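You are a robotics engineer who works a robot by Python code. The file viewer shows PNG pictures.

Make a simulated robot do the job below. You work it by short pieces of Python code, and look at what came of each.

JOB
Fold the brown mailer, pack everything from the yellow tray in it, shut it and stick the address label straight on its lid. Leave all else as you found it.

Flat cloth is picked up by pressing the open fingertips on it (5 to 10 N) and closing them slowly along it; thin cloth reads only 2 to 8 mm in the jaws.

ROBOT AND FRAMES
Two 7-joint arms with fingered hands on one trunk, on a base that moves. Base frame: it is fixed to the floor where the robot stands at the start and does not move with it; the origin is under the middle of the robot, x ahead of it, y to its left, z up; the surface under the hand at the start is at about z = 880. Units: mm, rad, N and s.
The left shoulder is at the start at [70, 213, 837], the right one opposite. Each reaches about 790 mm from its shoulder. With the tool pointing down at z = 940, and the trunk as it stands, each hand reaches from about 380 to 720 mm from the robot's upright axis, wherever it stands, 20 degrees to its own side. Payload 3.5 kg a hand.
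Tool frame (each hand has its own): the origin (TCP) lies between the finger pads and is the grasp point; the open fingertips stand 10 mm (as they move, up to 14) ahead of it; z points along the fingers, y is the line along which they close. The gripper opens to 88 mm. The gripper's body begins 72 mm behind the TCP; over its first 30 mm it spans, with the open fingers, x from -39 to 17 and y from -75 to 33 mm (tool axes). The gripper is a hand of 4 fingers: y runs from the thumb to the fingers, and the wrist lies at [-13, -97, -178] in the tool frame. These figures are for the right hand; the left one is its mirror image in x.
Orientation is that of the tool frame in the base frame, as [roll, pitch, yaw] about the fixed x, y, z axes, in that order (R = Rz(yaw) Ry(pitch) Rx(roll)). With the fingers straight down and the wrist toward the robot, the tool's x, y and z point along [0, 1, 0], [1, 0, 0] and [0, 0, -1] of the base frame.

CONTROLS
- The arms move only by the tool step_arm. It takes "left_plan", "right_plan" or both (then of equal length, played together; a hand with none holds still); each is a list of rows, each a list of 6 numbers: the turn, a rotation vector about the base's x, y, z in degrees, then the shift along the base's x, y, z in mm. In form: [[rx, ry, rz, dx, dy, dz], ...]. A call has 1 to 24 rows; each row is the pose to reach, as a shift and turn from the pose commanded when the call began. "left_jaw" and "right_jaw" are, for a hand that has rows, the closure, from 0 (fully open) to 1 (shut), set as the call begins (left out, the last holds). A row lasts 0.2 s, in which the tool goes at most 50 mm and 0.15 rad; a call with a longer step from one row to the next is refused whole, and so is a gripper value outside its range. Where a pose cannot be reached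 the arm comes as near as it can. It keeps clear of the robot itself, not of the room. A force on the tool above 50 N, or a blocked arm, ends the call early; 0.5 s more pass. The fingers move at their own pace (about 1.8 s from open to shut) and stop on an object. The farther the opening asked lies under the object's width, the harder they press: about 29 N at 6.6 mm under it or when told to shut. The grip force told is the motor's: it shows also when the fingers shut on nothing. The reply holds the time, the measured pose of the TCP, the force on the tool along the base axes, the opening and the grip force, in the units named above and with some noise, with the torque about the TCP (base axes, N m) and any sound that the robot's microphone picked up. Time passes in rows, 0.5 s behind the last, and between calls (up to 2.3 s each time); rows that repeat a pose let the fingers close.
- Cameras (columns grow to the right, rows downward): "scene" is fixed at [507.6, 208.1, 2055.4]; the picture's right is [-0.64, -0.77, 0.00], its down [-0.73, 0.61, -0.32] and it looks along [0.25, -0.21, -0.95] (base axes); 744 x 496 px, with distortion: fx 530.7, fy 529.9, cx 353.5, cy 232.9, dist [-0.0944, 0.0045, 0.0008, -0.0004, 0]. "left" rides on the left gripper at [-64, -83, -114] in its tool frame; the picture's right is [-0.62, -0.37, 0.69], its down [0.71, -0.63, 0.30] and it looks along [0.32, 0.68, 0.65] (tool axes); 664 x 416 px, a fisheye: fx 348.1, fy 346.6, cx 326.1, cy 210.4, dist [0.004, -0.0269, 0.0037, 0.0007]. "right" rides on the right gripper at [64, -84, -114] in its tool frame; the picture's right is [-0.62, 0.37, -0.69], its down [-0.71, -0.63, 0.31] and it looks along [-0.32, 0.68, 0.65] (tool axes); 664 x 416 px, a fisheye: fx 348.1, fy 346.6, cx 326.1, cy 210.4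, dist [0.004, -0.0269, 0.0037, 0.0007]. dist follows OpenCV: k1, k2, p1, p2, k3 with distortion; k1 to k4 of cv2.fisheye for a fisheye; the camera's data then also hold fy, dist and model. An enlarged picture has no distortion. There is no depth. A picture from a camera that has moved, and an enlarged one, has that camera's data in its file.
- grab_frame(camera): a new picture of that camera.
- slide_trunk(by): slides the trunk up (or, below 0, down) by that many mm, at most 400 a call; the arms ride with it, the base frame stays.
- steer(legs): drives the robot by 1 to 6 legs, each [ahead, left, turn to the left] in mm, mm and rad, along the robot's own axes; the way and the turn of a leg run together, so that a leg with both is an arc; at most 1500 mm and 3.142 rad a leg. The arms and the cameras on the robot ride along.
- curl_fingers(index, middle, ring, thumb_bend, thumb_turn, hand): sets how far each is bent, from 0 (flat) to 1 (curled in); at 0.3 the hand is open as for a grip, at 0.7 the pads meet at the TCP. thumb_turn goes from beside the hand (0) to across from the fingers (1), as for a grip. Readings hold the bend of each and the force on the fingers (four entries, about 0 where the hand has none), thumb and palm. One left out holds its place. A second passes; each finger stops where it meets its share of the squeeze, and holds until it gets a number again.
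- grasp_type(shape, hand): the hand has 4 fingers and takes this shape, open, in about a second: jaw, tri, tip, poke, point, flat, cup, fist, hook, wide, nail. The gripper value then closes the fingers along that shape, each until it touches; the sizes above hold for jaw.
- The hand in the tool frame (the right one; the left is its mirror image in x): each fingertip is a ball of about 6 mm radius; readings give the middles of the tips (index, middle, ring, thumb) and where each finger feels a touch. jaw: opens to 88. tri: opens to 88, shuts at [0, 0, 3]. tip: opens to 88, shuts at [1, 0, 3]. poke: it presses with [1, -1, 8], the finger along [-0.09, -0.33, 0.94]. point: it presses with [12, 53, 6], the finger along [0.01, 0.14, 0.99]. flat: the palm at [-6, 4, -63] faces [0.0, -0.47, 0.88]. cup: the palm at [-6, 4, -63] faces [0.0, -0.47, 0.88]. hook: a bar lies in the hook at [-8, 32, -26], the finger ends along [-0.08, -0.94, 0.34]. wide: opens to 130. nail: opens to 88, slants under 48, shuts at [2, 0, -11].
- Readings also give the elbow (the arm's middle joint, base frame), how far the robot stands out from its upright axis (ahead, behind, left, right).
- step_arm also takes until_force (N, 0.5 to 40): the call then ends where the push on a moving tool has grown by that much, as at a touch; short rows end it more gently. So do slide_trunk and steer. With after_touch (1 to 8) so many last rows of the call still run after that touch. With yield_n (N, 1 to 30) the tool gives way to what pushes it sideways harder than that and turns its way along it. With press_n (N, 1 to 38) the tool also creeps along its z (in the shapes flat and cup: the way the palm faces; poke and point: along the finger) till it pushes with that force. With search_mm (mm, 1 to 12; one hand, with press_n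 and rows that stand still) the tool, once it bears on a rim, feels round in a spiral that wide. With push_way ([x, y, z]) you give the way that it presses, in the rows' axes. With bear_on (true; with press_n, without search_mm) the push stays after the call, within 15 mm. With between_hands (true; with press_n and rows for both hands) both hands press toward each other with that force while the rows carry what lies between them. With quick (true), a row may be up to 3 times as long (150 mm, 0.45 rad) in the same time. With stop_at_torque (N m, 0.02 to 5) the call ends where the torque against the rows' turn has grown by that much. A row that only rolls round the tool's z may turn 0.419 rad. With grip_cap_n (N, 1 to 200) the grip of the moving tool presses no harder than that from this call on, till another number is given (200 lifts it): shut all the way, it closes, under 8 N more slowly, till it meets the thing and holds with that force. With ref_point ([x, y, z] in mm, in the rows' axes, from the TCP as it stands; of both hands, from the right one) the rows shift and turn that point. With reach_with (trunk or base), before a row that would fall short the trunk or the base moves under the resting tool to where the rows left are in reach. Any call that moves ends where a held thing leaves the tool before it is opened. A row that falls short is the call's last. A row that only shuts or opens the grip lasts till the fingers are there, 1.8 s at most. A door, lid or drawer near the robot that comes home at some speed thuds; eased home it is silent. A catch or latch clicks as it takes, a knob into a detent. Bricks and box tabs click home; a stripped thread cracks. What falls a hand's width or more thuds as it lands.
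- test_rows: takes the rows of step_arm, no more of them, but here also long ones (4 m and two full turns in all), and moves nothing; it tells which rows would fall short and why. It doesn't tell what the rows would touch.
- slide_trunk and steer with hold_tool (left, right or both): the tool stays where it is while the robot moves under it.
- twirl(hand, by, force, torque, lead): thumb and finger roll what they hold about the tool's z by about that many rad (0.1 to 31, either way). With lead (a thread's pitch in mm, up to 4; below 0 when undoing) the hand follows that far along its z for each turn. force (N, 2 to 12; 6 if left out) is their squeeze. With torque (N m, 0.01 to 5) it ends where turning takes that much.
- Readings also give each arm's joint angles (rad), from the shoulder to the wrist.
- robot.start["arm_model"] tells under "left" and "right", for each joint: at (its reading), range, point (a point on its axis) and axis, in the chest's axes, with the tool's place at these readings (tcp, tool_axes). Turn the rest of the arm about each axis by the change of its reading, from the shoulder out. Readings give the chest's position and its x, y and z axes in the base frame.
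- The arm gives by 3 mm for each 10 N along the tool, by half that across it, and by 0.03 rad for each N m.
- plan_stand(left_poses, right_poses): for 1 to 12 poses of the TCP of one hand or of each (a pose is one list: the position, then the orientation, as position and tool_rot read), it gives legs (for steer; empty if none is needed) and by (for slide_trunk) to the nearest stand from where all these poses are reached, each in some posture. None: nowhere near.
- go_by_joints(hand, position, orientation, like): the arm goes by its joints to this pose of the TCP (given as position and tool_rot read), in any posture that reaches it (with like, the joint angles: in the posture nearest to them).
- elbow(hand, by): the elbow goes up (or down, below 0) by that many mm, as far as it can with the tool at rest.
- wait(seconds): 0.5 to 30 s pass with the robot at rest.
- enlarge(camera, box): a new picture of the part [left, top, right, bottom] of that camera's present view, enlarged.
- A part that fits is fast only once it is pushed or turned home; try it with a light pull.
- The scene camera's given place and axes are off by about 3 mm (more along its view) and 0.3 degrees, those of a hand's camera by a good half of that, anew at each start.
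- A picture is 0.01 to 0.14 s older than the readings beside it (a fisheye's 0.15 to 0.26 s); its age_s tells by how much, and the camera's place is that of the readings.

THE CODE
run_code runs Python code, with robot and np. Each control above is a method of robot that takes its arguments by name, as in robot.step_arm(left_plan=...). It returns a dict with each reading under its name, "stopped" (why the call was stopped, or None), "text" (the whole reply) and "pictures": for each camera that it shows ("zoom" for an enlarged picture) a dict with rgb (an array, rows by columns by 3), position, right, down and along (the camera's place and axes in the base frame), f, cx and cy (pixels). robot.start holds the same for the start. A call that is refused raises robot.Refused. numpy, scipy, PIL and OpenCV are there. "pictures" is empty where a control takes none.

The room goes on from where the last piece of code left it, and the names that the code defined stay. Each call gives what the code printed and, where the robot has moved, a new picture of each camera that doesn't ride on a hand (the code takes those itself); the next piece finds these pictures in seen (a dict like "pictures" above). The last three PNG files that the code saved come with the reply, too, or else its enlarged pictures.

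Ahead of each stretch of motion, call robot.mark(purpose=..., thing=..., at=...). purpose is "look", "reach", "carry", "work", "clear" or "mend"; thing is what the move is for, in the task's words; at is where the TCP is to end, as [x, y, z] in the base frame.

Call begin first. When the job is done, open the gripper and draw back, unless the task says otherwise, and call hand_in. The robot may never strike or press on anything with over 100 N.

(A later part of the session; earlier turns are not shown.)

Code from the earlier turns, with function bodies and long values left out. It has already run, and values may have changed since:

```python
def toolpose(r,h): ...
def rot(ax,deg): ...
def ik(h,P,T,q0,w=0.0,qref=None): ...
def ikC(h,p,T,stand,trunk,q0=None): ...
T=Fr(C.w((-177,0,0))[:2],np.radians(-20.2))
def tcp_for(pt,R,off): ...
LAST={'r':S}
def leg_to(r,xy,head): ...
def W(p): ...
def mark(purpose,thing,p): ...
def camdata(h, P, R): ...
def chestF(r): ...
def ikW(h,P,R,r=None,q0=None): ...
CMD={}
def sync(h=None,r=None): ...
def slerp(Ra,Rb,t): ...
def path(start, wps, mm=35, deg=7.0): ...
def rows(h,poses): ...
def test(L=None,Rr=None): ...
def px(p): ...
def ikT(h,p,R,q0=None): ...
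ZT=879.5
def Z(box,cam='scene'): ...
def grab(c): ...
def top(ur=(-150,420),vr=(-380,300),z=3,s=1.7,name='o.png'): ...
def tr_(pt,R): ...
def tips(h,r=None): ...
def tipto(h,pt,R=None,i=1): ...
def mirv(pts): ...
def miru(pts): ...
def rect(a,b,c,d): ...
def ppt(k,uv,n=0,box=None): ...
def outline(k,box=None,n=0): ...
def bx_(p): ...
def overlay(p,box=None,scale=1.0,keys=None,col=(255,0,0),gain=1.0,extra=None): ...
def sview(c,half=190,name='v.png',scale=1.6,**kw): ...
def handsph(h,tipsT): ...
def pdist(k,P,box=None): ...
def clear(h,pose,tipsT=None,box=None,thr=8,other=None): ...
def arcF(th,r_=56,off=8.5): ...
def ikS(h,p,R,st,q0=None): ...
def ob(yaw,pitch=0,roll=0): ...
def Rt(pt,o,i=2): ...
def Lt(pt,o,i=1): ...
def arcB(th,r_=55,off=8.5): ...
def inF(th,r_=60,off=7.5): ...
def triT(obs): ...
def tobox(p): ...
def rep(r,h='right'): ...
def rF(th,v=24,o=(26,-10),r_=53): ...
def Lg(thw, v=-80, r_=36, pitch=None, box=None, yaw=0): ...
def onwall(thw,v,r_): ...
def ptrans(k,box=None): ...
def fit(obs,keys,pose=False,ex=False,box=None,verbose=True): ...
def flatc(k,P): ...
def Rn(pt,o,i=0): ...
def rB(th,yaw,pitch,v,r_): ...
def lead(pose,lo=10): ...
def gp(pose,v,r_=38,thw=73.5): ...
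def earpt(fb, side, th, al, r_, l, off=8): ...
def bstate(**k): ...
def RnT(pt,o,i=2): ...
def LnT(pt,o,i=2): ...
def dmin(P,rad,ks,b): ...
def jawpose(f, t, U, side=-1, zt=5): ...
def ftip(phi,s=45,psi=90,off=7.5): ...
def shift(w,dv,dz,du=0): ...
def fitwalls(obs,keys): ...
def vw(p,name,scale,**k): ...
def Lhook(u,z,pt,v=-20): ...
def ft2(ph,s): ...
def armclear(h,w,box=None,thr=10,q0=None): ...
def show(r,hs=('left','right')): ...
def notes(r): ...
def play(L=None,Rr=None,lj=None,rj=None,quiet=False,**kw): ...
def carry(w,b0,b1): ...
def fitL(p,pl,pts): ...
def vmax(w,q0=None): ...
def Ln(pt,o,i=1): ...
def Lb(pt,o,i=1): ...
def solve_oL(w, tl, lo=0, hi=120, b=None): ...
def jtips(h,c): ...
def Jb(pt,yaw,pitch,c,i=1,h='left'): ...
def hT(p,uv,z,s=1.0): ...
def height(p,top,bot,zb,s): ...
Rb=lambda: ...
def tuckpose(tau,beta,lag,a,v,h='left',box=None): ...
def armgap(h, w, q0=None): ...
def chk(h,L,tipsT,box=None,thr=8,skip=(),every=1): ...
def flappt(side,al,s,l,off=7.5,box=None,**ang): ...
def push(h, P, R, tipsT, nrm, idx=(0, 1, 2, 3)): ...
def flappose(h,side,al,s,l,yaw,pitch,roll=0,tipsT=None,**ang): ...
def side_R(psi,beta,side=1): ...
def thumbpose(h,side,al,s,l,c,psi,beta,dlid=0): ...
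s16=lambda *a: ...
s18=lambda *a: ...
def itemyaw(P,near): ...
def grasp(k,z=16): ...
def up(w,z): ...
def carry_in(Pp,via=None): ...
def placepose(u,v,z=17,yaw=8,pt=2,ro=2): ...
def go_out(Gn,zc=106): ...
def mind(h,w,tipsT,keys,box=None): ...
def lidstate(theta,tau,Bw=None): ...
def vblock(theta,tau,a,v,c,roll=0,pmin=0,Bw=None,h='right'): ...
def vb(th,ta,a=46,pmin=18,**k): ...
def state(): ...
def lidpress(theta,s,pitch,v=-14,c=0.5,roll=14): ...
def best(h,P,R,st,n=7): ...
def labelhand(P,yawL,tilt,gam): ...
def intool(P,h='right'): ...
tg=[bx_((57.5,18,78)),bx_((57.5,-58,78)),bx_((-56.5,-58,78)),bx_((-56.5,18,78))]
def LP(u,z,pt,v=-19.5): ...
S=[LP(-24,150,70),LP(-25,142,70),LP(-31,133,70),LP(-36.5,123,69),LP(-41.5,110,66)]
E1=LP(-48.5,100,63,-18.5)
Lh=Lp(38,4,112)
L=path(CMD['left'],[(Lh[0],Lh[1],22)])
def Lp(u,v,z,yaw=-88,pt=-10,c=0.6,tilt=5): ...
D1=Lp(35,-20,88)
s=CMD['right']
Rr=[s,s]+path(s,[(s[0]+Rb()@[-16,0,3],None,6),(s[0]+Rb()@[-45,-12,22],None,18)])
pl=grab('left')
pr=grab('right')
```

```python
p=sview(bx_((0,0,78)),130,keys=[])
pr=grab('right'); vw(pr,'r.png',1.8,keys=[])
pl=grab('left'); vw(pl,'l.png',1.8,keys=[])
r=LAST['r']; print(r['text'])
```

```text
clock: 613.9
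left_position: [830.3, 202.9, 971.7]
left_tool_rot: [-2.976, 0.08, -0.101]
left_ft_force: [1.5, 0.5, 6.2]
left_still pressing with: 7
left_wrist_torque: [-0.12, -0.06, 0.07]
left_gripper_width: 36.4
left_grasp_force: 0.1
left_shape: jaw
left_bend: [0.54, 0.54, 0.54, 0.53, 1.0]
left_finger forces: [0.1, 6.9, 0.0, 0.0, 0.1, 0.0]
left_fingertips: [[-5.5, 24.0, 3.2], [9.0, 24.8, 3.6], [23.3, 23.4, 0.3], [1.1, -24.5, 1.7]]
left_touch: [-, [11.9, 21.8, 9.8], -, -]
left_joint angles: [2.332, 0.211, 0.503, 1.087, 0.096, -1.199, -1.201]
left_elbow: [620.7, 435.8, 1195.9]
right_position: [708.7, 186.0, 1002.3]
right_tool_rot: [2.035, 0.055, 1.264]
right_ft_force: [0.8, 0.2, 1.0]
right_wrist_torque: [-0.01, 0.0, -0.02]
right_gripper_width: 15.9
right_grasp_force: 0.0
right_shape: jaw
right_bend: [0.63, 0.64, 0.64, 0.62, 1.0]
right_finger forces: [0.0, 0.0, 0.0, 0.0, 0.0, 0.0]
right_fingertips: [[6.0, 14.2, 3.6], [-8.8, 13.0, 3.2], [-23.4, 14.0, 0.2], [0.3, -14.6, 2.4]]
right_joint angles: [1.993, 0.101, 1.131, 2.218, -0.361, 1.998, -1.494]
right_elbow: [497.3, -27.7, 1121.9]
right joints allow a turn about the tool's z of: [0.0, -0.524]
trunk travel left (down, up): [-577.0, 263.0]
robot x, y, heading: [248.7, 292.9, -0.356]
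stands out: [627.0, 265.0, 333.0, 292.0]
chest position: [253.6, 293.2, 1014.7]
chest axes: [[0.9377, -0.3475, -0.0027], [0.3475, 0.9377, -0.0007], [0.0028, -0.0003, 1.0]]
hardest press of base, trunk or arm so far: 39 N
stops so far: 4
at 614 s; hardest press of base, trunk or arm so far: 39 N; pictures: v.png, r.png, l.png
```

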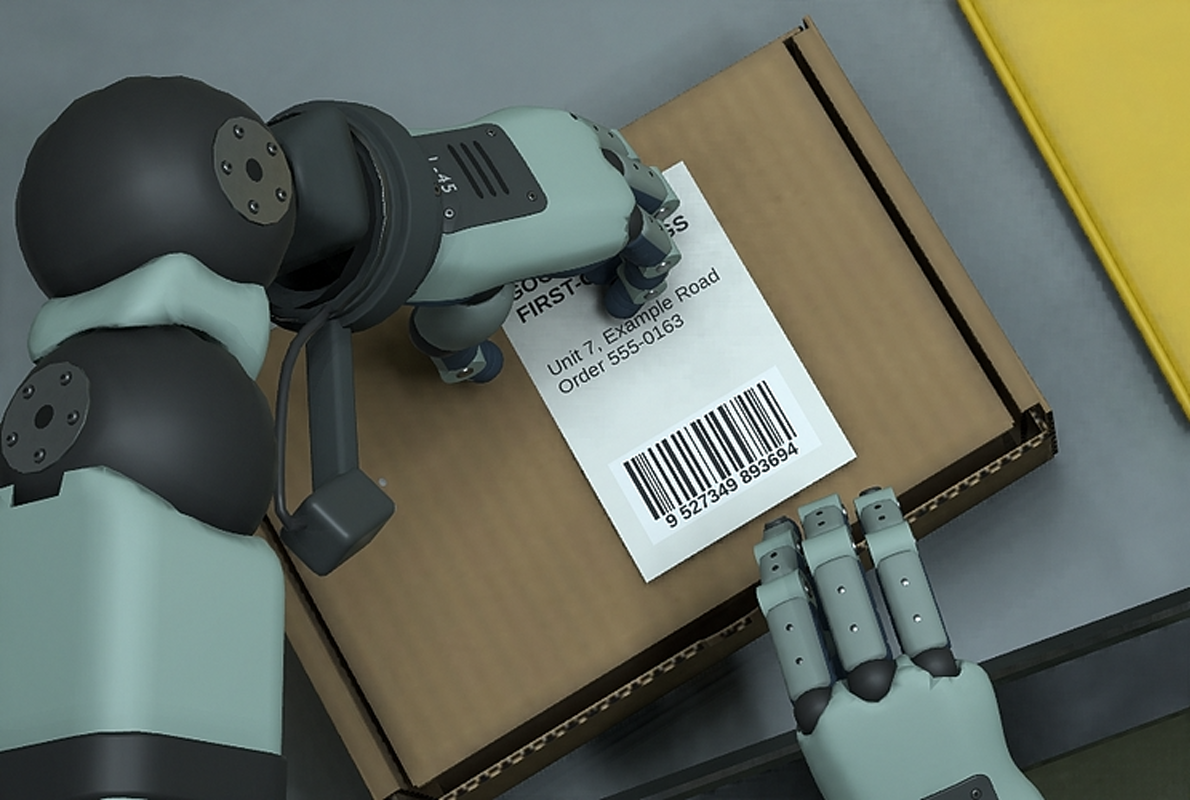

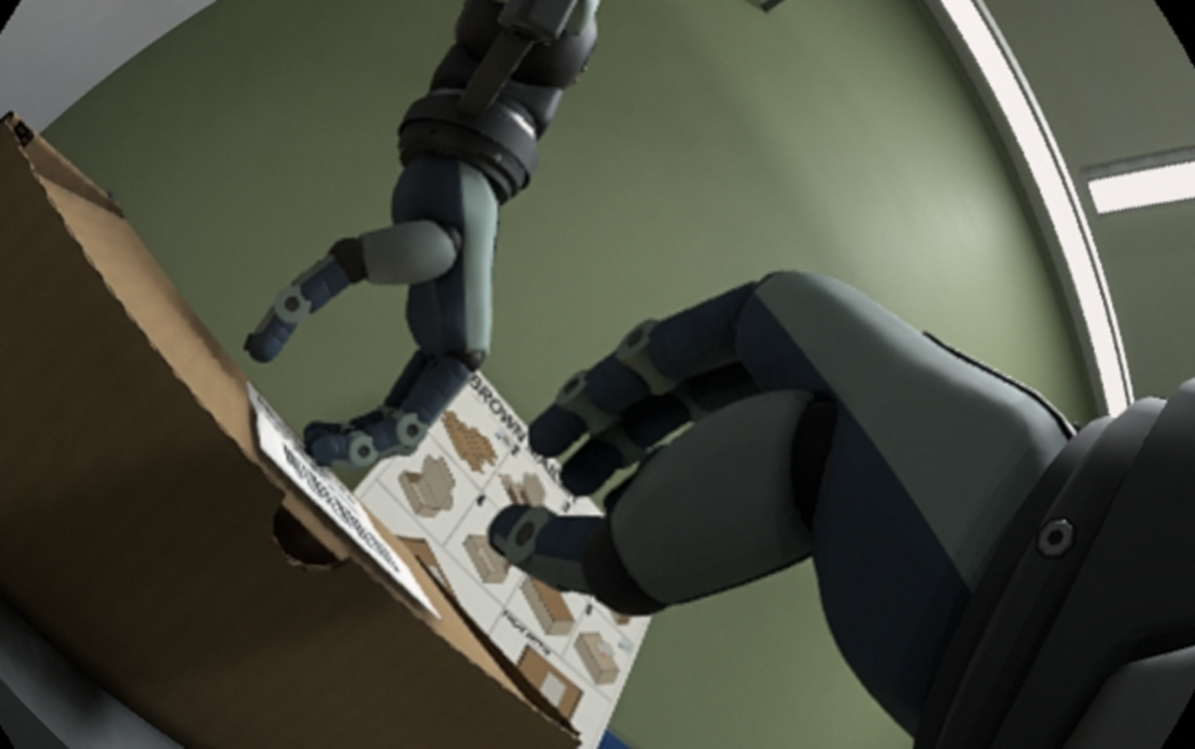

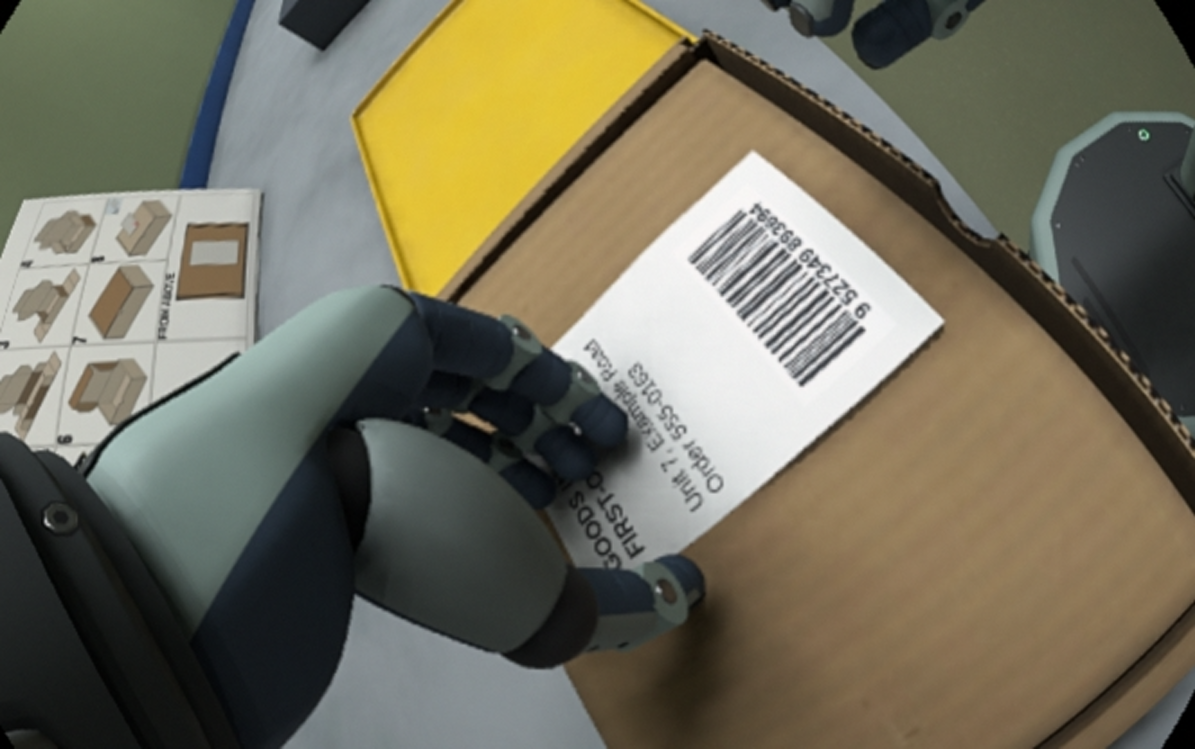

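```python
for k in ['base','lid','F','sR','oR','tuck','dR']:
    print(k,[tobox(x).round(0) for x in outline(k)][:8])
# label corners and lid corners from the scene zoom
for nm,uv,z in [('lab far-right',(682,162),78),('lab near-right',(857,457),77),('lab near-left',(647,582),77),('lid far-right',(783,42),78),('lid near-right',(1014,427),76),('lid near-left',(414,787),76),('rimR out far',(815,25),78),('rimR in far',(795,38),78),('rimR out near',(1043,402),78),('rimR in near',(1022,412),78),('front R',(1050,432),78),('front mid',(700,645),78)]:
    print(nm,tobox(hT(p,uv,z,1.6)).round(1))
print(tobox(CMD['right'][0]),[tobox(t).round(0) for t in tips('right')],[tobox(t).round(0) for t in tips('left')])
```

```text
base [array([ -76., -119.,    2.]), array([  76., -118.,    2.]), array([ 76., 119.,   2.]), array([-76., 118.,   2.])]
lid [array([  75., -108.,   76.]), array([ -74., -108.,   74.]), array([-74., 108.,  74.]), array([ 75., 108.,  76.])]
F [array([ -83., -116.,   76.]), array([ -76., -116.,    2.]), array([-76., 116.,   2.]), array([-83., 116.,  76.])]
sR [array([ -74., -118.,   77.]), array([  74., -118.,   77.]), array([  74., -111.,   77.]), array([ -74., -112.,   77.])]
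oR [array([ -78., -118.,    2.]), array([  78., -118.,    2.]), array([  78., -118.,   78.]), array([ -78., -118.,   78.])]
tuck [array([ -74., -103.,   74.]), array([ -75., -103.,   26.]), array([-75., -97.,  11.]), array([-75., -81.,   4.]), array([-75.,  81.,   4.]), array([-75.,  97.,  11.]), array([-75., 103.,  26.]), array([-74., 103.,  74.])]
dR [array([  73., -108.,   76.]), array([  69., -108.,   59.]), array([  55., -107.,   41.]), array([  38., -107.,   27.]), array([  11., -107.,   10.]), array([ -43., -107.,    9.]), array([ -67., -108.,   74.])]
lab far-right [ 53.8 -59.2  78. ]
lab near-right [-60.2 -58.8  77. ]
lab near-left [-59.4  17.1  77. ]
lid far-right [  71.9 -107.7   78. ]
lid near-right [ -78.2 -106.3   76. ]
lid near-left [-76.2 109.   76. ]
rimR out far [  71.4 -119.6   78. ]
rimR in far [  71.  -111.8   78. ]
rimR out near [ -76.6 -118.2   78. ]
rimR in near [ -75.8 -110.8   78. ]
front R [ -86.1 -115.    78. ]
front mid [-85.5  12.6  78. ]
[-93.5 -30.5 122. ] [array([-81., -26., 134.]), array([-84., -40., 134.]), array([-89., -54., 136.]), array([-95., -31., 109.])] [array([ 22., -21.,  86.]), array([ 36., -21.,  84.]), array([ 51., -19.,  86.]), array([27., 27., 94.])]
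at 614 s; hardest press of base, trunk or arm so far: 39 N; pictures: none, as the robot has not moved
```

```python
P0,Rr0=CMD['right']
idx=tips('right')[0]-T.l(toolpose(LAST['r'],'right')[0])+[0,0,ZT]   # index tip from TCP
print(idx, tobox(P0+idx))
def Ri(u,v,z): return (bx_((u,v,z))-idx,Rr0)
RP=path(CMD['right'],[Ri(-99,-23,100),Ri(-98,-20,56)],30)
RA=path(RP[-1],[Ri(-84,-20,56)],4)
test(Rr=RP+RA)
chk('right',RP+RA,jtips('right',0.84))
print('left')
LL=[Lp(35,-20,84.5),Lp(-52,-20,83),Lp(46,8,92),Lp(46,8,84.5),Lp(-52,8,83),Lp(46,-50,84.5),Lp(-52,-50,83)]
test(L=LL)
sv=CMD['right']; CMD['right']=RA[-1]
chk('left',LL,jtips('left',0.6))
CMD['right']=sv
```

```text
[ 9.26  6.99 10.7 ] [-82.96 -25.63 132.7 ]
right hand would fall short: row 1, 2, 3, 4, 5, 6, 7, 8 (row 1: joint 6 at its end (1 is at the shoulder); short by 5.0 mm and 0.0 rad; the last pose is in reach with the trunk moved by -50.0 mm; with reach_with the robot looks for a place from which the rows are in reach)
right fingertips at the last pose, as now bent (base frame): [[718.0, 195.0, 937.0], [713.0, 181.0, 937.0], [707.0, 169.0, 939.0], [703.0, 192.0, 912.0]]
0 [-102.  -29.  106.] e 11 vmax -239 gap 219 {} {}
1 [-110.  -28.   89.] e 17 vmax -243 gap 233 {} {}
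2 [-109.  -26.   67.] e 19 vmax -242 gap 247 {} {}
3 [-109.  -25.   45.] e 22 vmax -241 gap 263 {} {}
4 [-105.  -25.   45.] e 20 vmax -239 gap 261 {'F:idx': 7} {}
5 [-102.  -25.   45.] e 18 vmax -237 gap 260 {'F:idx': 4, 'F:mid': 6} {}
6 [-98. -25.  45.] e 16 vmax -236 gap 259 {'F:idx': 0, 'F:mid': 2, 'F:ring': 7, 'tuck:idx': 7} {}
7 [-95. -25.  45.] e 15 vmax -234 gap 258 {'F:idx': -3, 'F:mid': -1, 'F:ring': 4, 'tuck:idx': 4, 'tuck:mid': 6} {}
left
every row is in reach
left fingertips at the last pose, as now bent (base frame): [[730.0, 163.0, 961.0], [744.0, 162.0, 959.0], [758.0, 160.0, 961.0], [741.0, 210.0, 970.0]]
0 [26.  2. 92.] e 0 vmax -12 gap 256 {'lid:idx': 3, 'lid:mid': 1, 'lid:ring': 3} {}
1 [-61.   2.  91.] e 0 vmax 18 gap 248 {'lid:idx': 3, 'lid:mid': 1, 'lid:ring': 3, 'tuck:idx': 6, 'other:idx': 1} {}
2 [ 37.  30. 100.] e 0 vmax -2 gap 263 {} {}
3 [37. 30. 92.] e 0 vmax 0 gap 262 {'lid:idx': 3, 'lid:mid': 1, 'lid:ring': 2} {}
4 [-61.  30.  91.] e 0 vmax 32 gap 262 {'lid:idx': 3, 'lid:mid': 1, 'lid:ring': 3, 'tuck:idx': 6} {}
5 [ 37. -28.  92.] e 0 vmax -37 gap 232 {'lid:idx': 3, 'lid:mid': 1, 'lid:ring': 2} {}
6 [-61. -28.  91.] e 0 vmax 0 gap 235 {'lid:idx': 3, 'lid:mid': 1, 'lid:ring': 3, 'tuck:idx': 6, 'other:idx': 6} {}
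at 614 s; hardest press of base, trunk or arm so far: 39 N; pictures: scene
```

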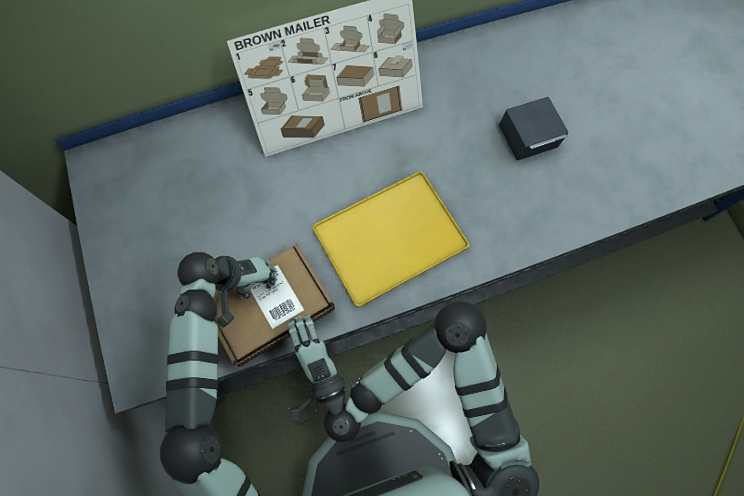

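```python
ti=np.array(LAST['r']['right_fingertips'])
def Rp(u,v,z,yaw,pt,roll=0,k=1):
    R=ob(yaw,pt,roll); return (bx_((u,v,z))-R@ti[k],R)
import io,contextlib
for yaw in (-9,5,18):
  for pt in (45,55,63):
    RP=path(CMD['right'],[Rp(-99,-32,102,yaw,pt),Rp(-98,-25,56,yaw,pt),Rp(-86,-25,56,yaw,pt)],30)
    t=robot.test_rows(right_plan=rows('right',RP))
    print(yaw,pt,t['text'].split('\n')[0][:170])
```

```text
-9 45 every row is in reach
-9 55 right hand would fall short: row 3, 4 (row 3: joint 6 at its end (1 is at the shoulder); short by 5.0 mm and 0.0 rad; another posture of the arm reaches the last pose; wi
-9 63 right hand would fall short: row 1, 2, 3, 4, 5 (row 1: joint 6 at its end (1 is at the shoulder); short by 4.0 mm and 0.0 rad; the last pose is in reach with the trunk mo
5 45 every row is in reach
5 55 every row is in reach
5 63 every row is in reach
18 45 every row is in reach
18 55 every row is in reach
18 63 every row is in reach
at 614 s; hardest press of base, trunk or arm so far: 39 N; pictures: scene
```

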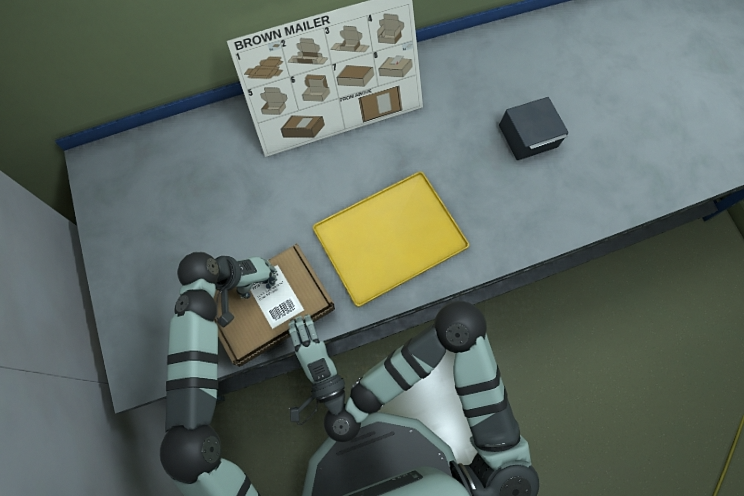

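```python
RP=path(CMD['right'],[Rp(-101,-32,104,1,63),Rp(-98,-25,56,5,63)],28)
RA=path(RP[-1],[Rp(-84,-25,56,5,63)],2.5)
t=robot.test_rows(right_plan=rows('right',RP+RA)); print(t['text'].split('\n')[0][:170])
chk('right',RP,ti)
assert 'every row' in t['text']
mark('reach','mailer (steady its front wall)',RA[-1][0])
r=play(Rr=RP,quiet=True); rep(r,'right')
r=play(Rr=RA,until_force=2.0); rep(r,'right'); rep(r,'left')
pl=grab('left'); vw(pl,'l.png',1.8,keys=[])
```

```text
every row is in reach
0 [-102.  -27.  108.] e 0 vmax -244 gap 228 {} {}
1 [-110.  -23.   94.] e 0 vmax -256 gap 250 {} {}
2 [-109.  -20.   70.] e 0 vmax -257 gap 266 {} {}
3 [-107.  -17.   46.] e 0 vmax -259 gap 274 {} {}
   dev right [1.9 1.5 2.5]
   F box [ 0.4 -0.5  0. ] [0.0, 0.0, 0.0, 0.0, 0.1, 0.1] [array([-96.,  -9.,  59.]), array([-96., -24.,  58.]), array([-97., -39.,  61.])]
t 617.1 stopped stopped in row 6 (right hand): the force on the tool changed by as much as was asked; the commanded pose now lies on the row's line, as far along as the tool got
  right T [  26.  -201.6   46.6] y [0.43 0.13 0.89] z [ 0.85  0.26 -0.45] F [-2.6 -0.1 -0.3] w 14.1 g 0.1 ff [0.8, 1.4, 0.0, 0.0, 0.0, 0.0] elbow [-104. -453.  268.]
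  > left_touch: [-, [12.5, 22.7, 10.1], -, -]
  > right_touch: [[1.5, 14.1, 9.8], [-13.8, 17.4, 7.8], -, -]
  !! stopped in row 6 (right hand): the force on the tool changed by as much as was asked; the commanded pose now lies on the row's line, as far along as the tool got
   F box [-2.6  0.4 -0.3] [0.8, 1.4, 0.0, 0.0, 0.0, 0.0] [array([-88., -12.,  55.]), array([-87., -26.,  57.]), array([-88., -40.,  59.])]
   F box [0.  0.5 6.7] [0.0, 7.1, 0.0, 0.1, 0.0, 0.1] [array([ 21., -21.,  86.]), array([ 37., -21.,  85.]), array([ 50., -20.,  86.])]
at 617 s; hardest press of base, trunk or arm so far: 39 N; pictures: scene, l.png
```

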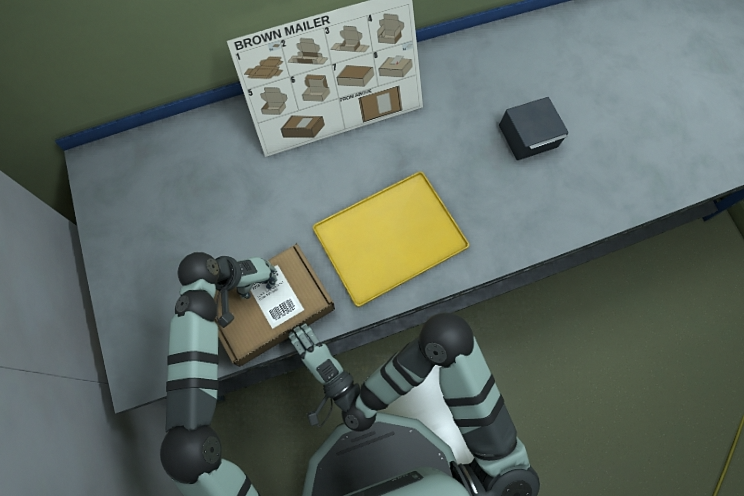

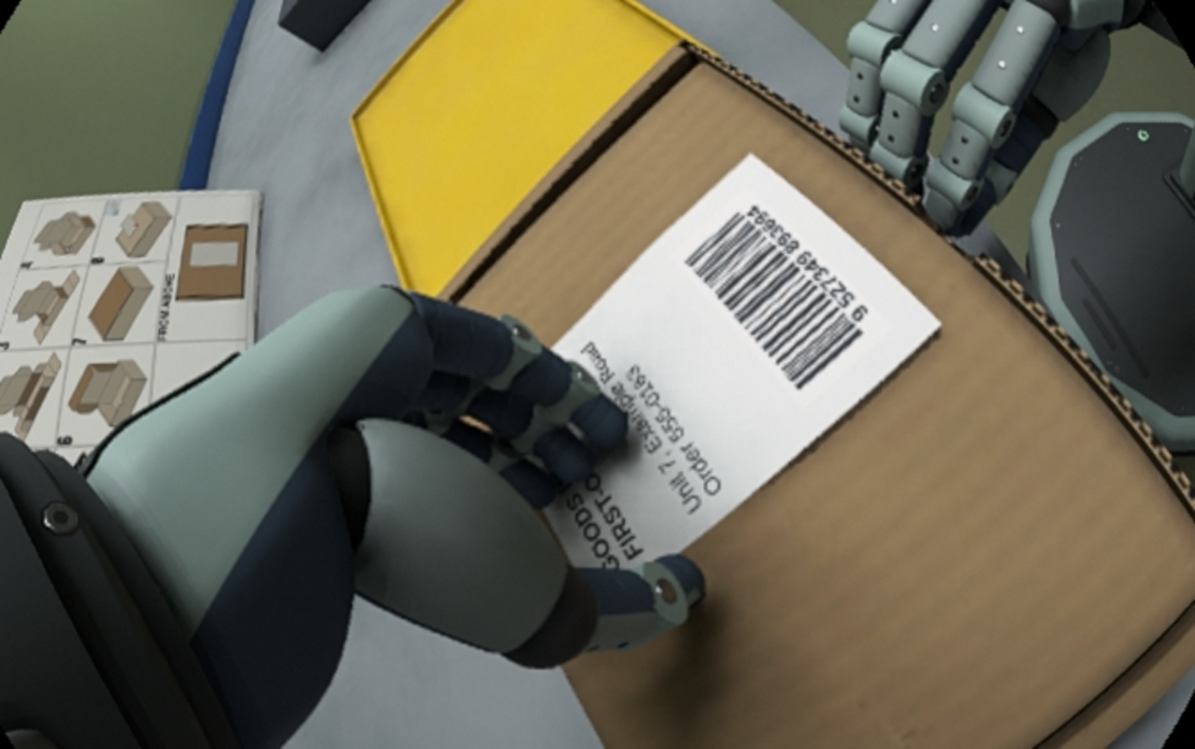

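```python
sync('left'); st=CMD['left']
mark('work','address label (smooth it on the lid)',shift(st,0,-1.5,-87)[0])
r=play(L=path(st,[shift(st,0,-0.4,-25)],8.5),press_n=6,push_way=[0,0,-1],bear_on=True); rep(r,'left'); rep(r,'right')
p=sview(bx_((0,0,78)),130,keys=[],extra=[bx_(x) for x in [(53.8,-59.2,78),(-60.2,-58.8,77),(-59.4,17.1,77),(71.9,-107.7,78),(-78.2,-106.3,76),(-76.2,109,76)]])
pl=grab('left'); vw(pl,'l.png',1.8,keys=[])
```

```text
t 618.2 stopped None
  left T [ 118.6 -162.9   91.8] y [ 0.24 -0.96 -0.16] z [-0.12  0.14 -0.98] F [3.9 1.  7.8] w 36.6 g 0.0 ff [0.0, 7.6, 0.2, 0.0, 0.0, 0.1] elbow [-154.    0.  335.]
  > left_touch: [-, [10.8, 24.0, 9.9], -, -]
  > right_touch: [-, [-12.2, 17.2, 6.9], -, -]
   F box [4.  0.2 7.8] [0.0, 7.6, 0.2, 0.0, 0.0, 0.1] [array([ -2., -23.,  85.]), array([ 12., -23.,  83.]), array([ 27., -22.,  86.])]
   F box [-3.9  1.2  0.4] [0.0, 3.2, 0.0, 0.1, 0.0, 0.0] [array([-88., -11.,  57.]), array([-86., -26.,  57.]), array([-87., -41.,  59.])]
at 618 s; hardest press of base, trunk or arm so far: 39 N; pictures: scene, v.png, l.png
```

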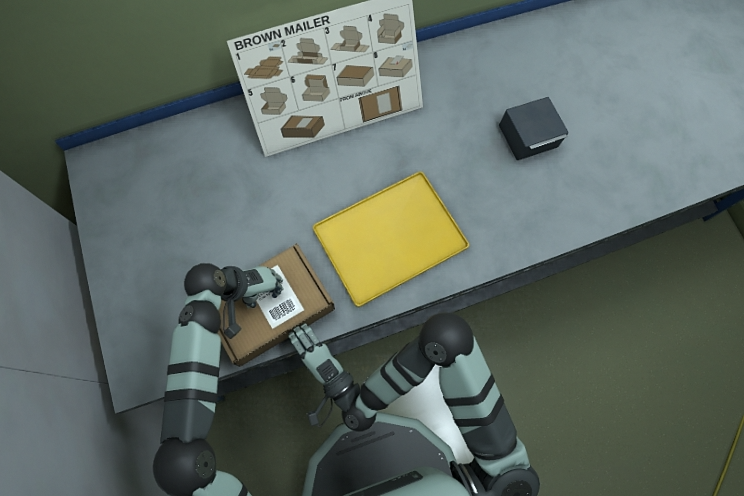

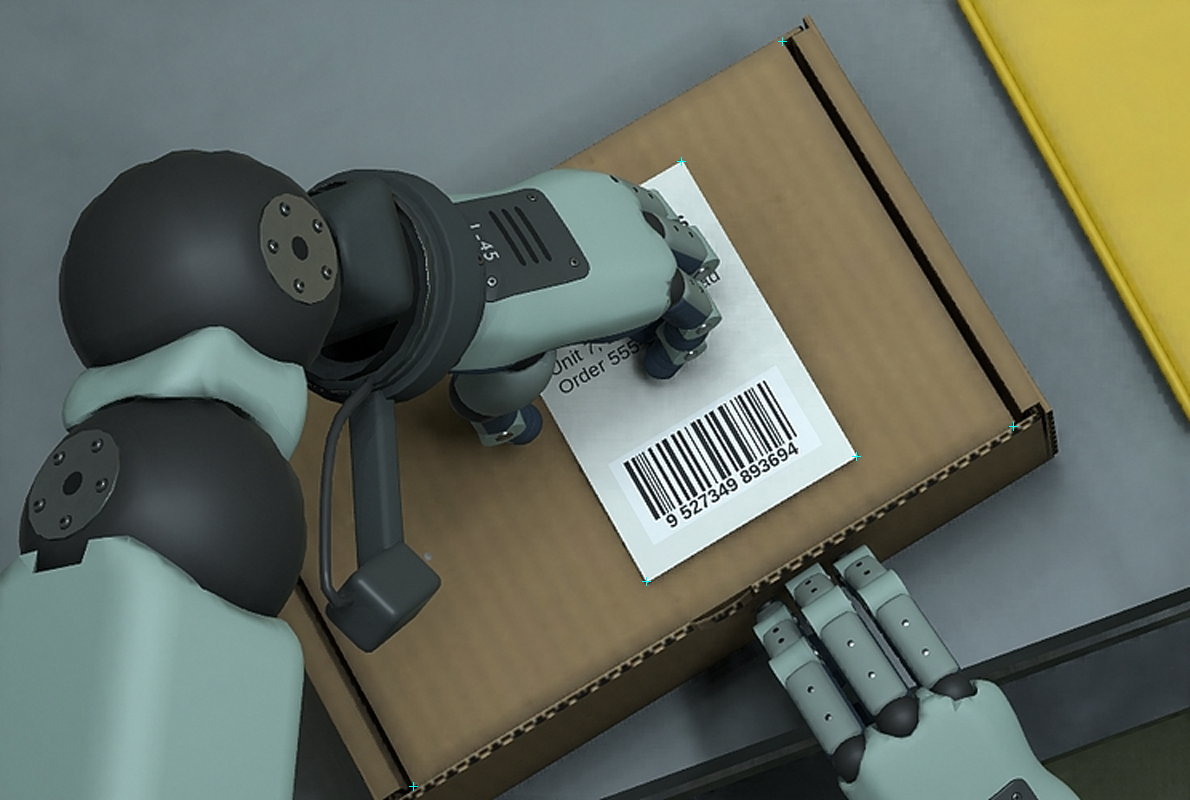

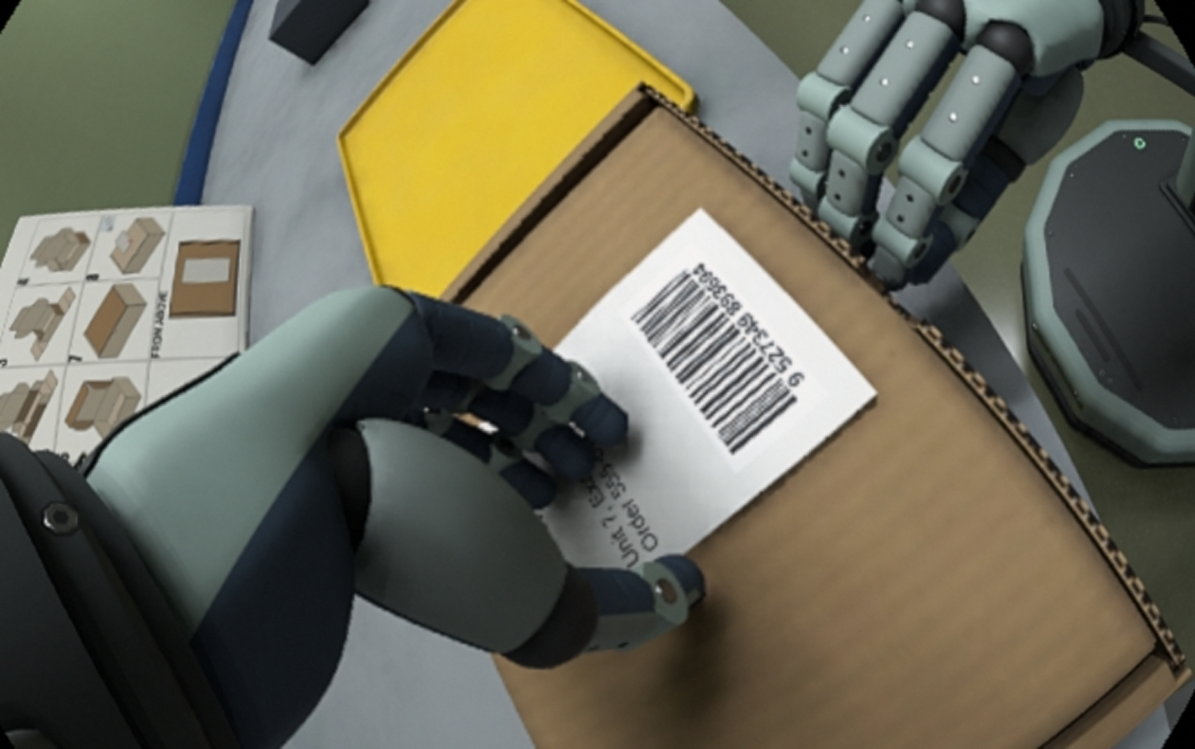

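```python
sync('left'); st=CMD['left']; m=tobox(tips('left')[1]); print(m)
def Ls(u,v): return shift(st,v-m[1],0.015*(u-m[0]),u-m[0])
LS=path(st,[Ls(-50,-21),Ls(-52,-10),Ls(-51,8),Ls(44,8)],11)
mark('work','address label (smooth it on the lid)',LS[-1][0])
r=play(L=LS,press_n=6,push_way=[0,0,-1],bear_on=True); rep(r,'left'); rep(r,'right')
EX=[bx_(x) for x in [(53.8,-59.2,78),(-60.2,-58.8,77),(-59.4,17.1,77),(71.9,-107.7,78),(-78.2,-106.3,76),(-76.2,109,76)]]
p=sview(bx_((0,0,78)),130,keys=[],extra=EX)
pl=grab('left'); vw(pl,'l.png',1.8,keys=[])
```

```text
[ 12.46 -23.14  83.  ]
t 622.4 stopped None
  left T [ 139.4 -125.3   91.9] y [ 0.23 -0.96 -0.16] z [-0.12  0.14 -0.98] F [-3.3  0.2  7.5] w 36.4 g 0.1 ff [0.1, 7.7, 0.0, 0.1, 0.1, 0.0] elbow [-140.    6.  320.]
  > left_touch: [-, [11.9, 22.0, 8.2], -, -]
   F box [-3.2  0.9  7.5] [0.1, 7.7, 0.0, 0.1, 0.1, 0.0] [array([26.,  9., 85.]), array([40., 11., 84.]), array([55., 11., 86.])]
   F box [-0.2  0.3  0.6] [0.0, 0.0, 0.0, 0.0, 0.1, 0.0] [array([-86., -12.,  58.]), array([-84., -26.,  57.]), array([-85., -41.,  59.])]
at 622 s; hardest press of base, trunk or arm so far: 39 N; pictures: scene, v.png, l.png
```

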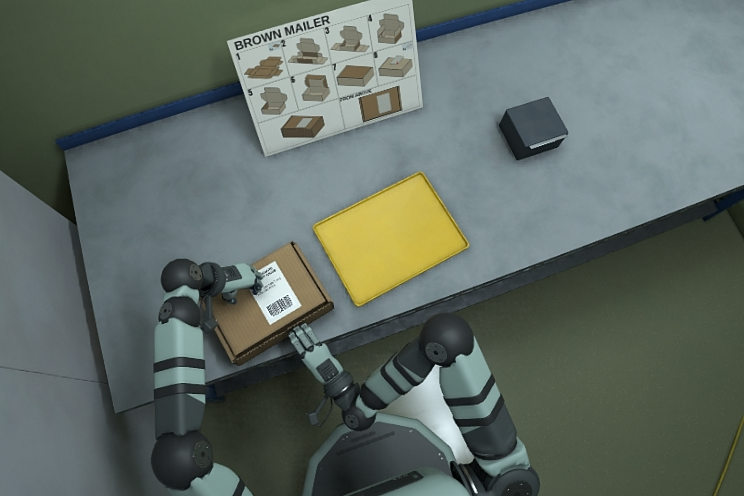

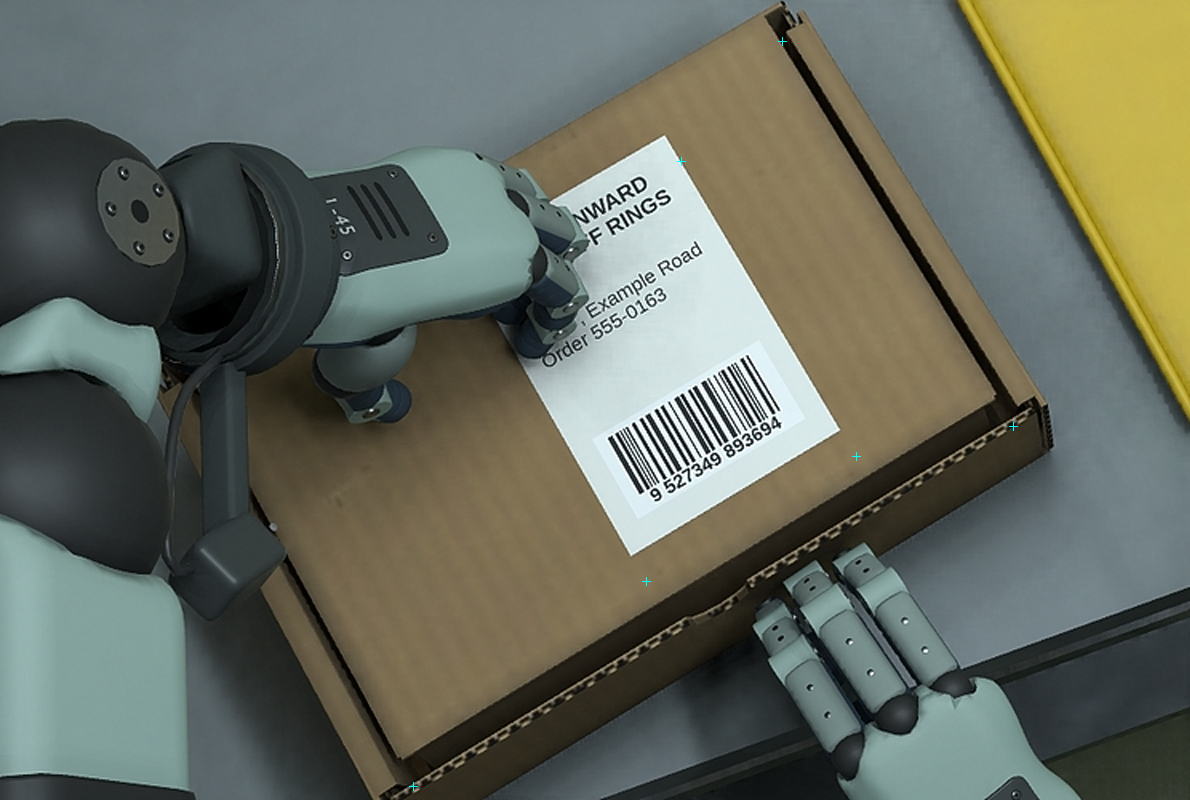

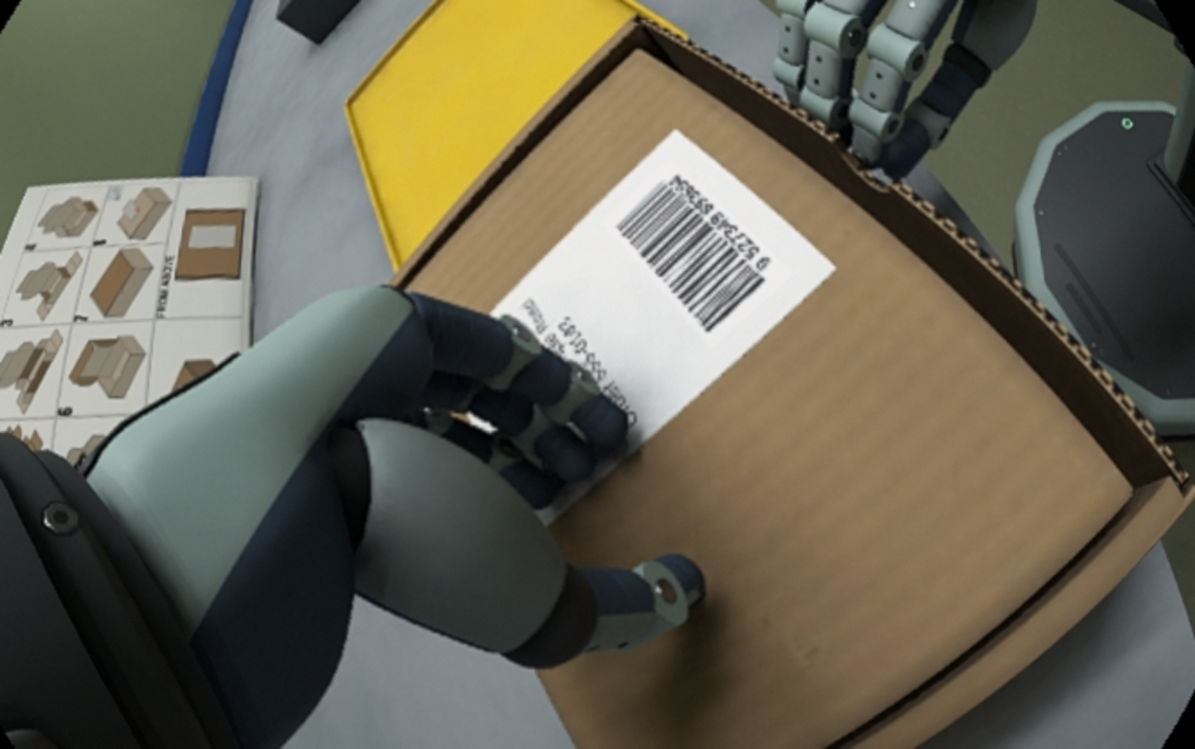

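```python
for nm,uv,z in [('lab far-right',(665,136),77),('lab near-right',(839,431),76),('lab near-left',(632,555),76)]:
    print(nm,tobox(hT(p,uv,z,1.6)).round(1))
sync('left'); st=CMD['left']; m=tobox(tips('left')[1]); print(m)
LS=path(st,[Ls(52,6),Ls(52,-42),Ls(46,-50),Ls(-52,-49)],11)
mark('work','address label (smooth it on the lid)',LS[-1][0])
r=play(L=LS,press_n=6,push_way=[0,0,-1],bear_on=True); rep(r,'left'); rep(r,'right')
p=sview(bx_((0,0,78)),130,keys=[],extra=EX)
pl=grab('left'); vw(pl,'l.png',1.8,keys=[])
```

```text
lab far-right [ 64.7 -58.8  77. ]
lab near-right [-49.7 -58.2  76. ]
lab near-left [-49.3  17.1  76. ]
[40.21 10.85 84.5 ]
t 626.2 stopped None
  left T [  62.4 -203.5   88.4] y [ 0.23 -0.96 -0.17] z [-0.12  0.14 -0.98] F [0.  0.4 3. ] w 36.4 g 0.0 ff [0.0, 2.8, 0.1, 0.0, 0.0, 0.0] elbow [-182.    2.  360.]
  > left_touch: [-, [13.3, 24.1, 9.6], -, -]
  > right_touch: [-, [-12.5, 18.1, 6.7], -, -]
   F box [0.1 0.4 3. ] [0.0, 2.8, 0.1, 0.0, 0.0, 0.0] [array([-66., -50.,  82.]), array([-52., -50.,  81.]), array([-37., -49.,  82.])]
   F box [-0.4 -0.2 -0.8] [0.1, 0.5, 0.0, 0.0, 0.0, 0.0] [array([-86., -12.,  57.]), array([-84., -26.,  57.]), array([-85., -41.,  59.])]
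at 626 s; hardest press of base, trunk or arm so far: 39 N; pictures: scene, v.png, l.png
```

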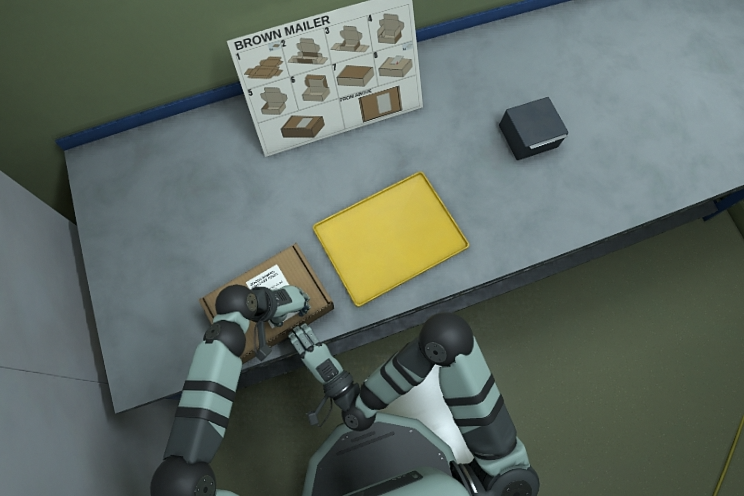

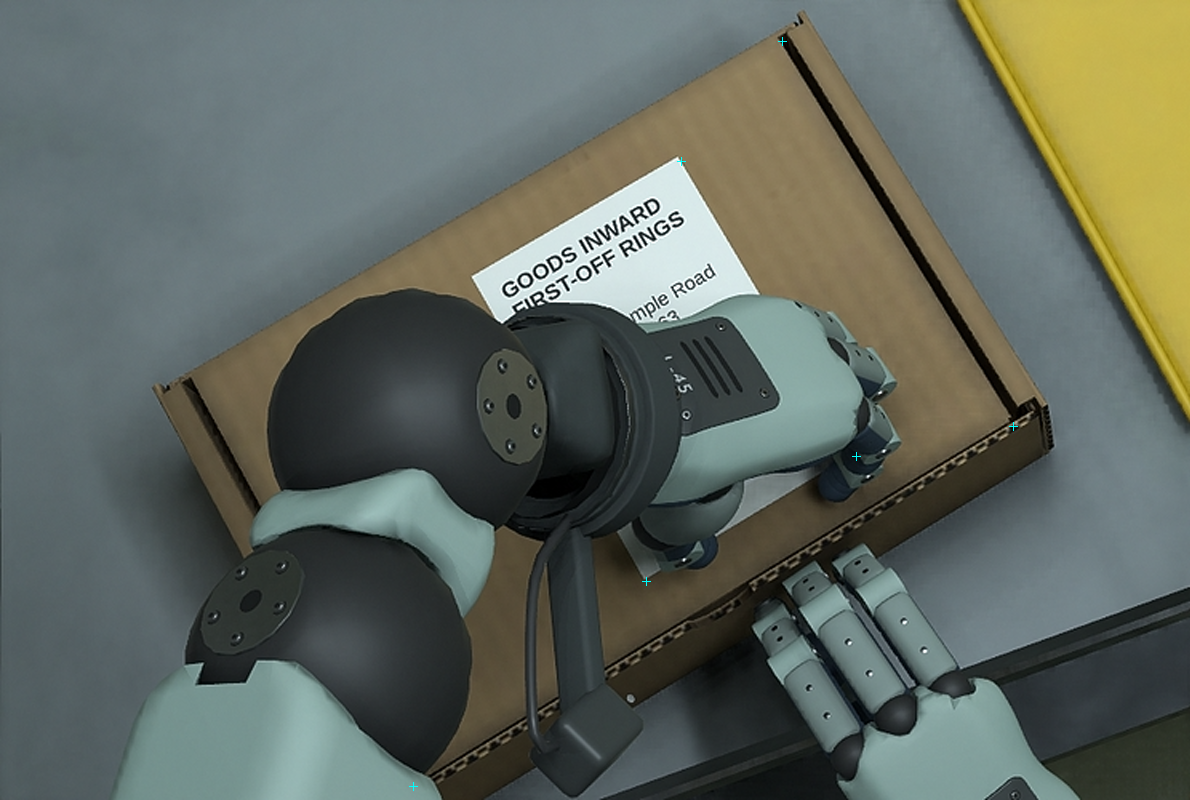

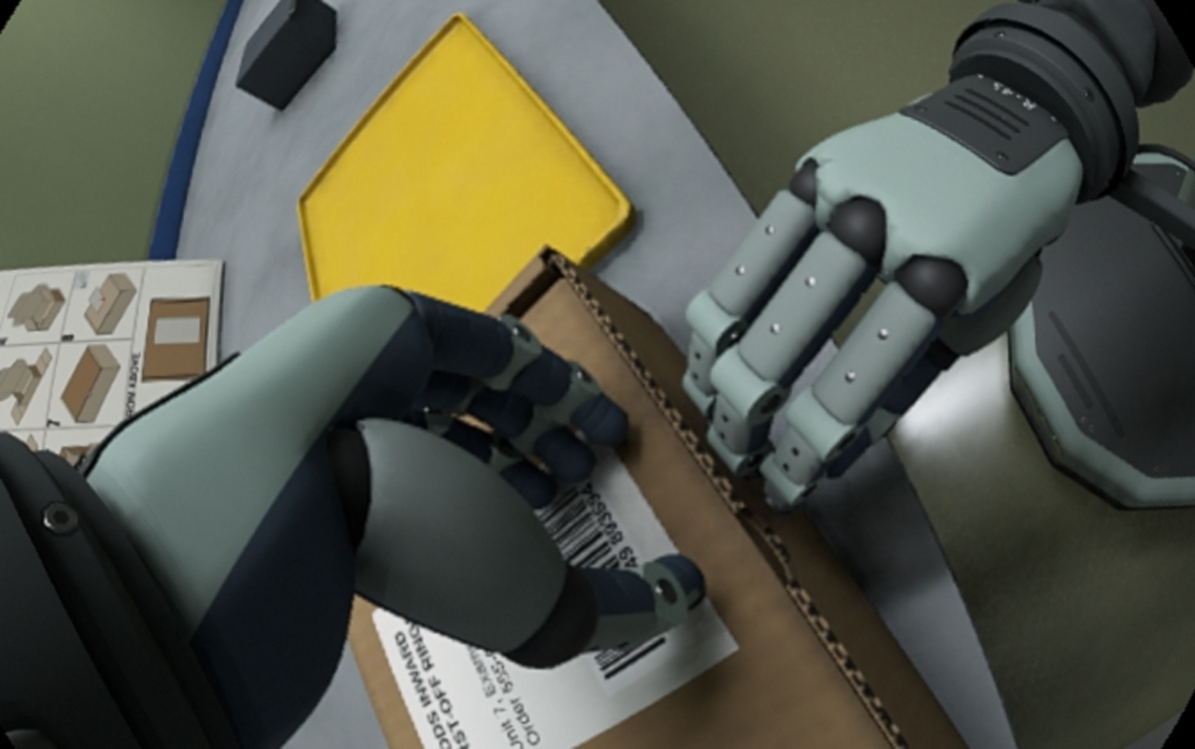

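```python
sync('left'); st=CMD['left']; m=tobox(tips('left')[1]); print(m)
LS=[st,st]+path(st,[Ls(-50.5,-22)],7)
mark('work','address label (smooth it on the lid)',LS[-1][0])
r=play(L=LS,press_n=7,push_way=[0,0,-1]); rep(r,'left'); rep(r,'right')
sync()
sl=CMD['left']; sr=CMD['right']
L1=path(sl,[shift(sl,0,25,0)+(14,),shift(sl,35,95,-15)],30)
R1=path(sr,[shift(sr,-3,3,-18)+(10,),shift(sr,-45,85,-38)],30)
L2=path(L1[-1],[shift(sl,125,170,-80)],30)
R2=path(R1[-1],[shift(sr,-150,170,-45)],30)
n=max(len(L1),len(R1)); L1+= [L1[-1]]*(n-len(L1)); R1+=[R1[-1]]*(n-len(R1))
test(L=L1+L2,Rr=R1+R2)
chk('left',L1+L2,jtips('left',0.0),every=2)
chk('right',R1,ti); chk('right',R2,jtips('right',0.0))
```

```text
[-51.9  -50.39  81.  ]
t 628.1 stopped None
  left T [  59.4 -176.8   89.1] y [ 0.23 -0.96 -0.16] z [-0.12  0.14 -0.98] F [ 0.5 -2.4  6.9] w 36.2 g 0.1 ff [0.1, 6.9, 0.0, 0.0, 0.1, 0.0] elbow [-187.   14.  362.]
  > left_touch: [-, [13.7, 21.5, 9.3], -, -]
  > right_touch: [-, [-13.2, 17.2, 7.0], -, -]
   F box [ 0.  -2.4  6.9] [0.1, 6.9, 0.0, 0.0, 0.1, 0.0] [array([-63., -24.,  82.]), array([-49., -24.,  82.]), array([-34., -23.,  83.])]
   F box [-0.7 -0.4 -0.2] [0.0, 1.0, 0.0, 0.0, 0.0, 0.0] [array([-86., -12.,  58.]), array([-85., -27.,  56.]), array([-86., -41.,  59.])]
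right hand would fall short: row 7, 8, 9, 10, 11 (row 7: joint 4 at its end (1 is at the shoulder); short by 29.0 mm and 0.0 rad; the last pose is in reach with the trunk moved by -100.0 mm; with reach_with the robot looks for a place from which the rows are in reach)
left fingertips at the last pose, as now bent (base frame): [[675.0, 326.0, 1128.0], [689.0, 325.0, 1127.0], [703.0, 323.0, 1129.0], [686.0, 372.0, 1137.0]]
right fingertips at the last pose, as now bent (base frame): [[651.0, 62.0, 1107.0], [650.0, 48.0, 1106.0], [647.0, 34.0, 1109.0], [638.0, 58.0, 1083.0]]
0 [-58.  -0. 102.] e 0 vmax 15 gap 258 {'lid:mid': 8, 'other:idx': 7} {}
2 [-63.  11. 137.] e 0 vmax 20 gap 277 {} {}
4 [-73.  35. 184.] e 0 vmax 29 gap 306 {} {}
6 [-86.  53. 199.] e 0 vmax 39 gap 319 {} {}
8 [-112.   89.  229.] e 0 vmax 58 gap 348 {} {}
10 [-138.  125.  259.] e 0 vmax 58 gap 377 {} {}
0 [-103.  -20.   49.] e 0 vmax -261 gap 255 {'F:idx': 5, 'F:mid': 5, 'F:ring': 6} {}
1 [-112.  -22.   50.] e 0 vmax -265 gap 258 {} {}
2 [-117.  -32.   71.] e 0 vmax -276 gap 264 {} {}
3 [-122.  -43.   91.] e 0 vmax -287 gap 268 {} {}
4 [-127.  -53.  112.] e 1 vmax -298 gap 243 {} {}
5 [-132.  -64.  132.] e 11 vmax -301 gap 248 {} {}
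0 [-134.  -85.  149.] e 21 vmax -314 gap 265 {} {}
1 [-135. -106.  166.] e 29 vmax -331 gap 280 {} {}
2 [-136. -127.  183.] e 33 vmax -355 gap 289 {} {}
3 [-138. -148.  200.] e 34 vmax -381 gap 300 {} {}
4 [-139. -169.  217.] e 34 vmax -393 gap 313 {} {}
at 628 s; hardest press of base, trunk or arm so far: 39 N; pictures: scene
```

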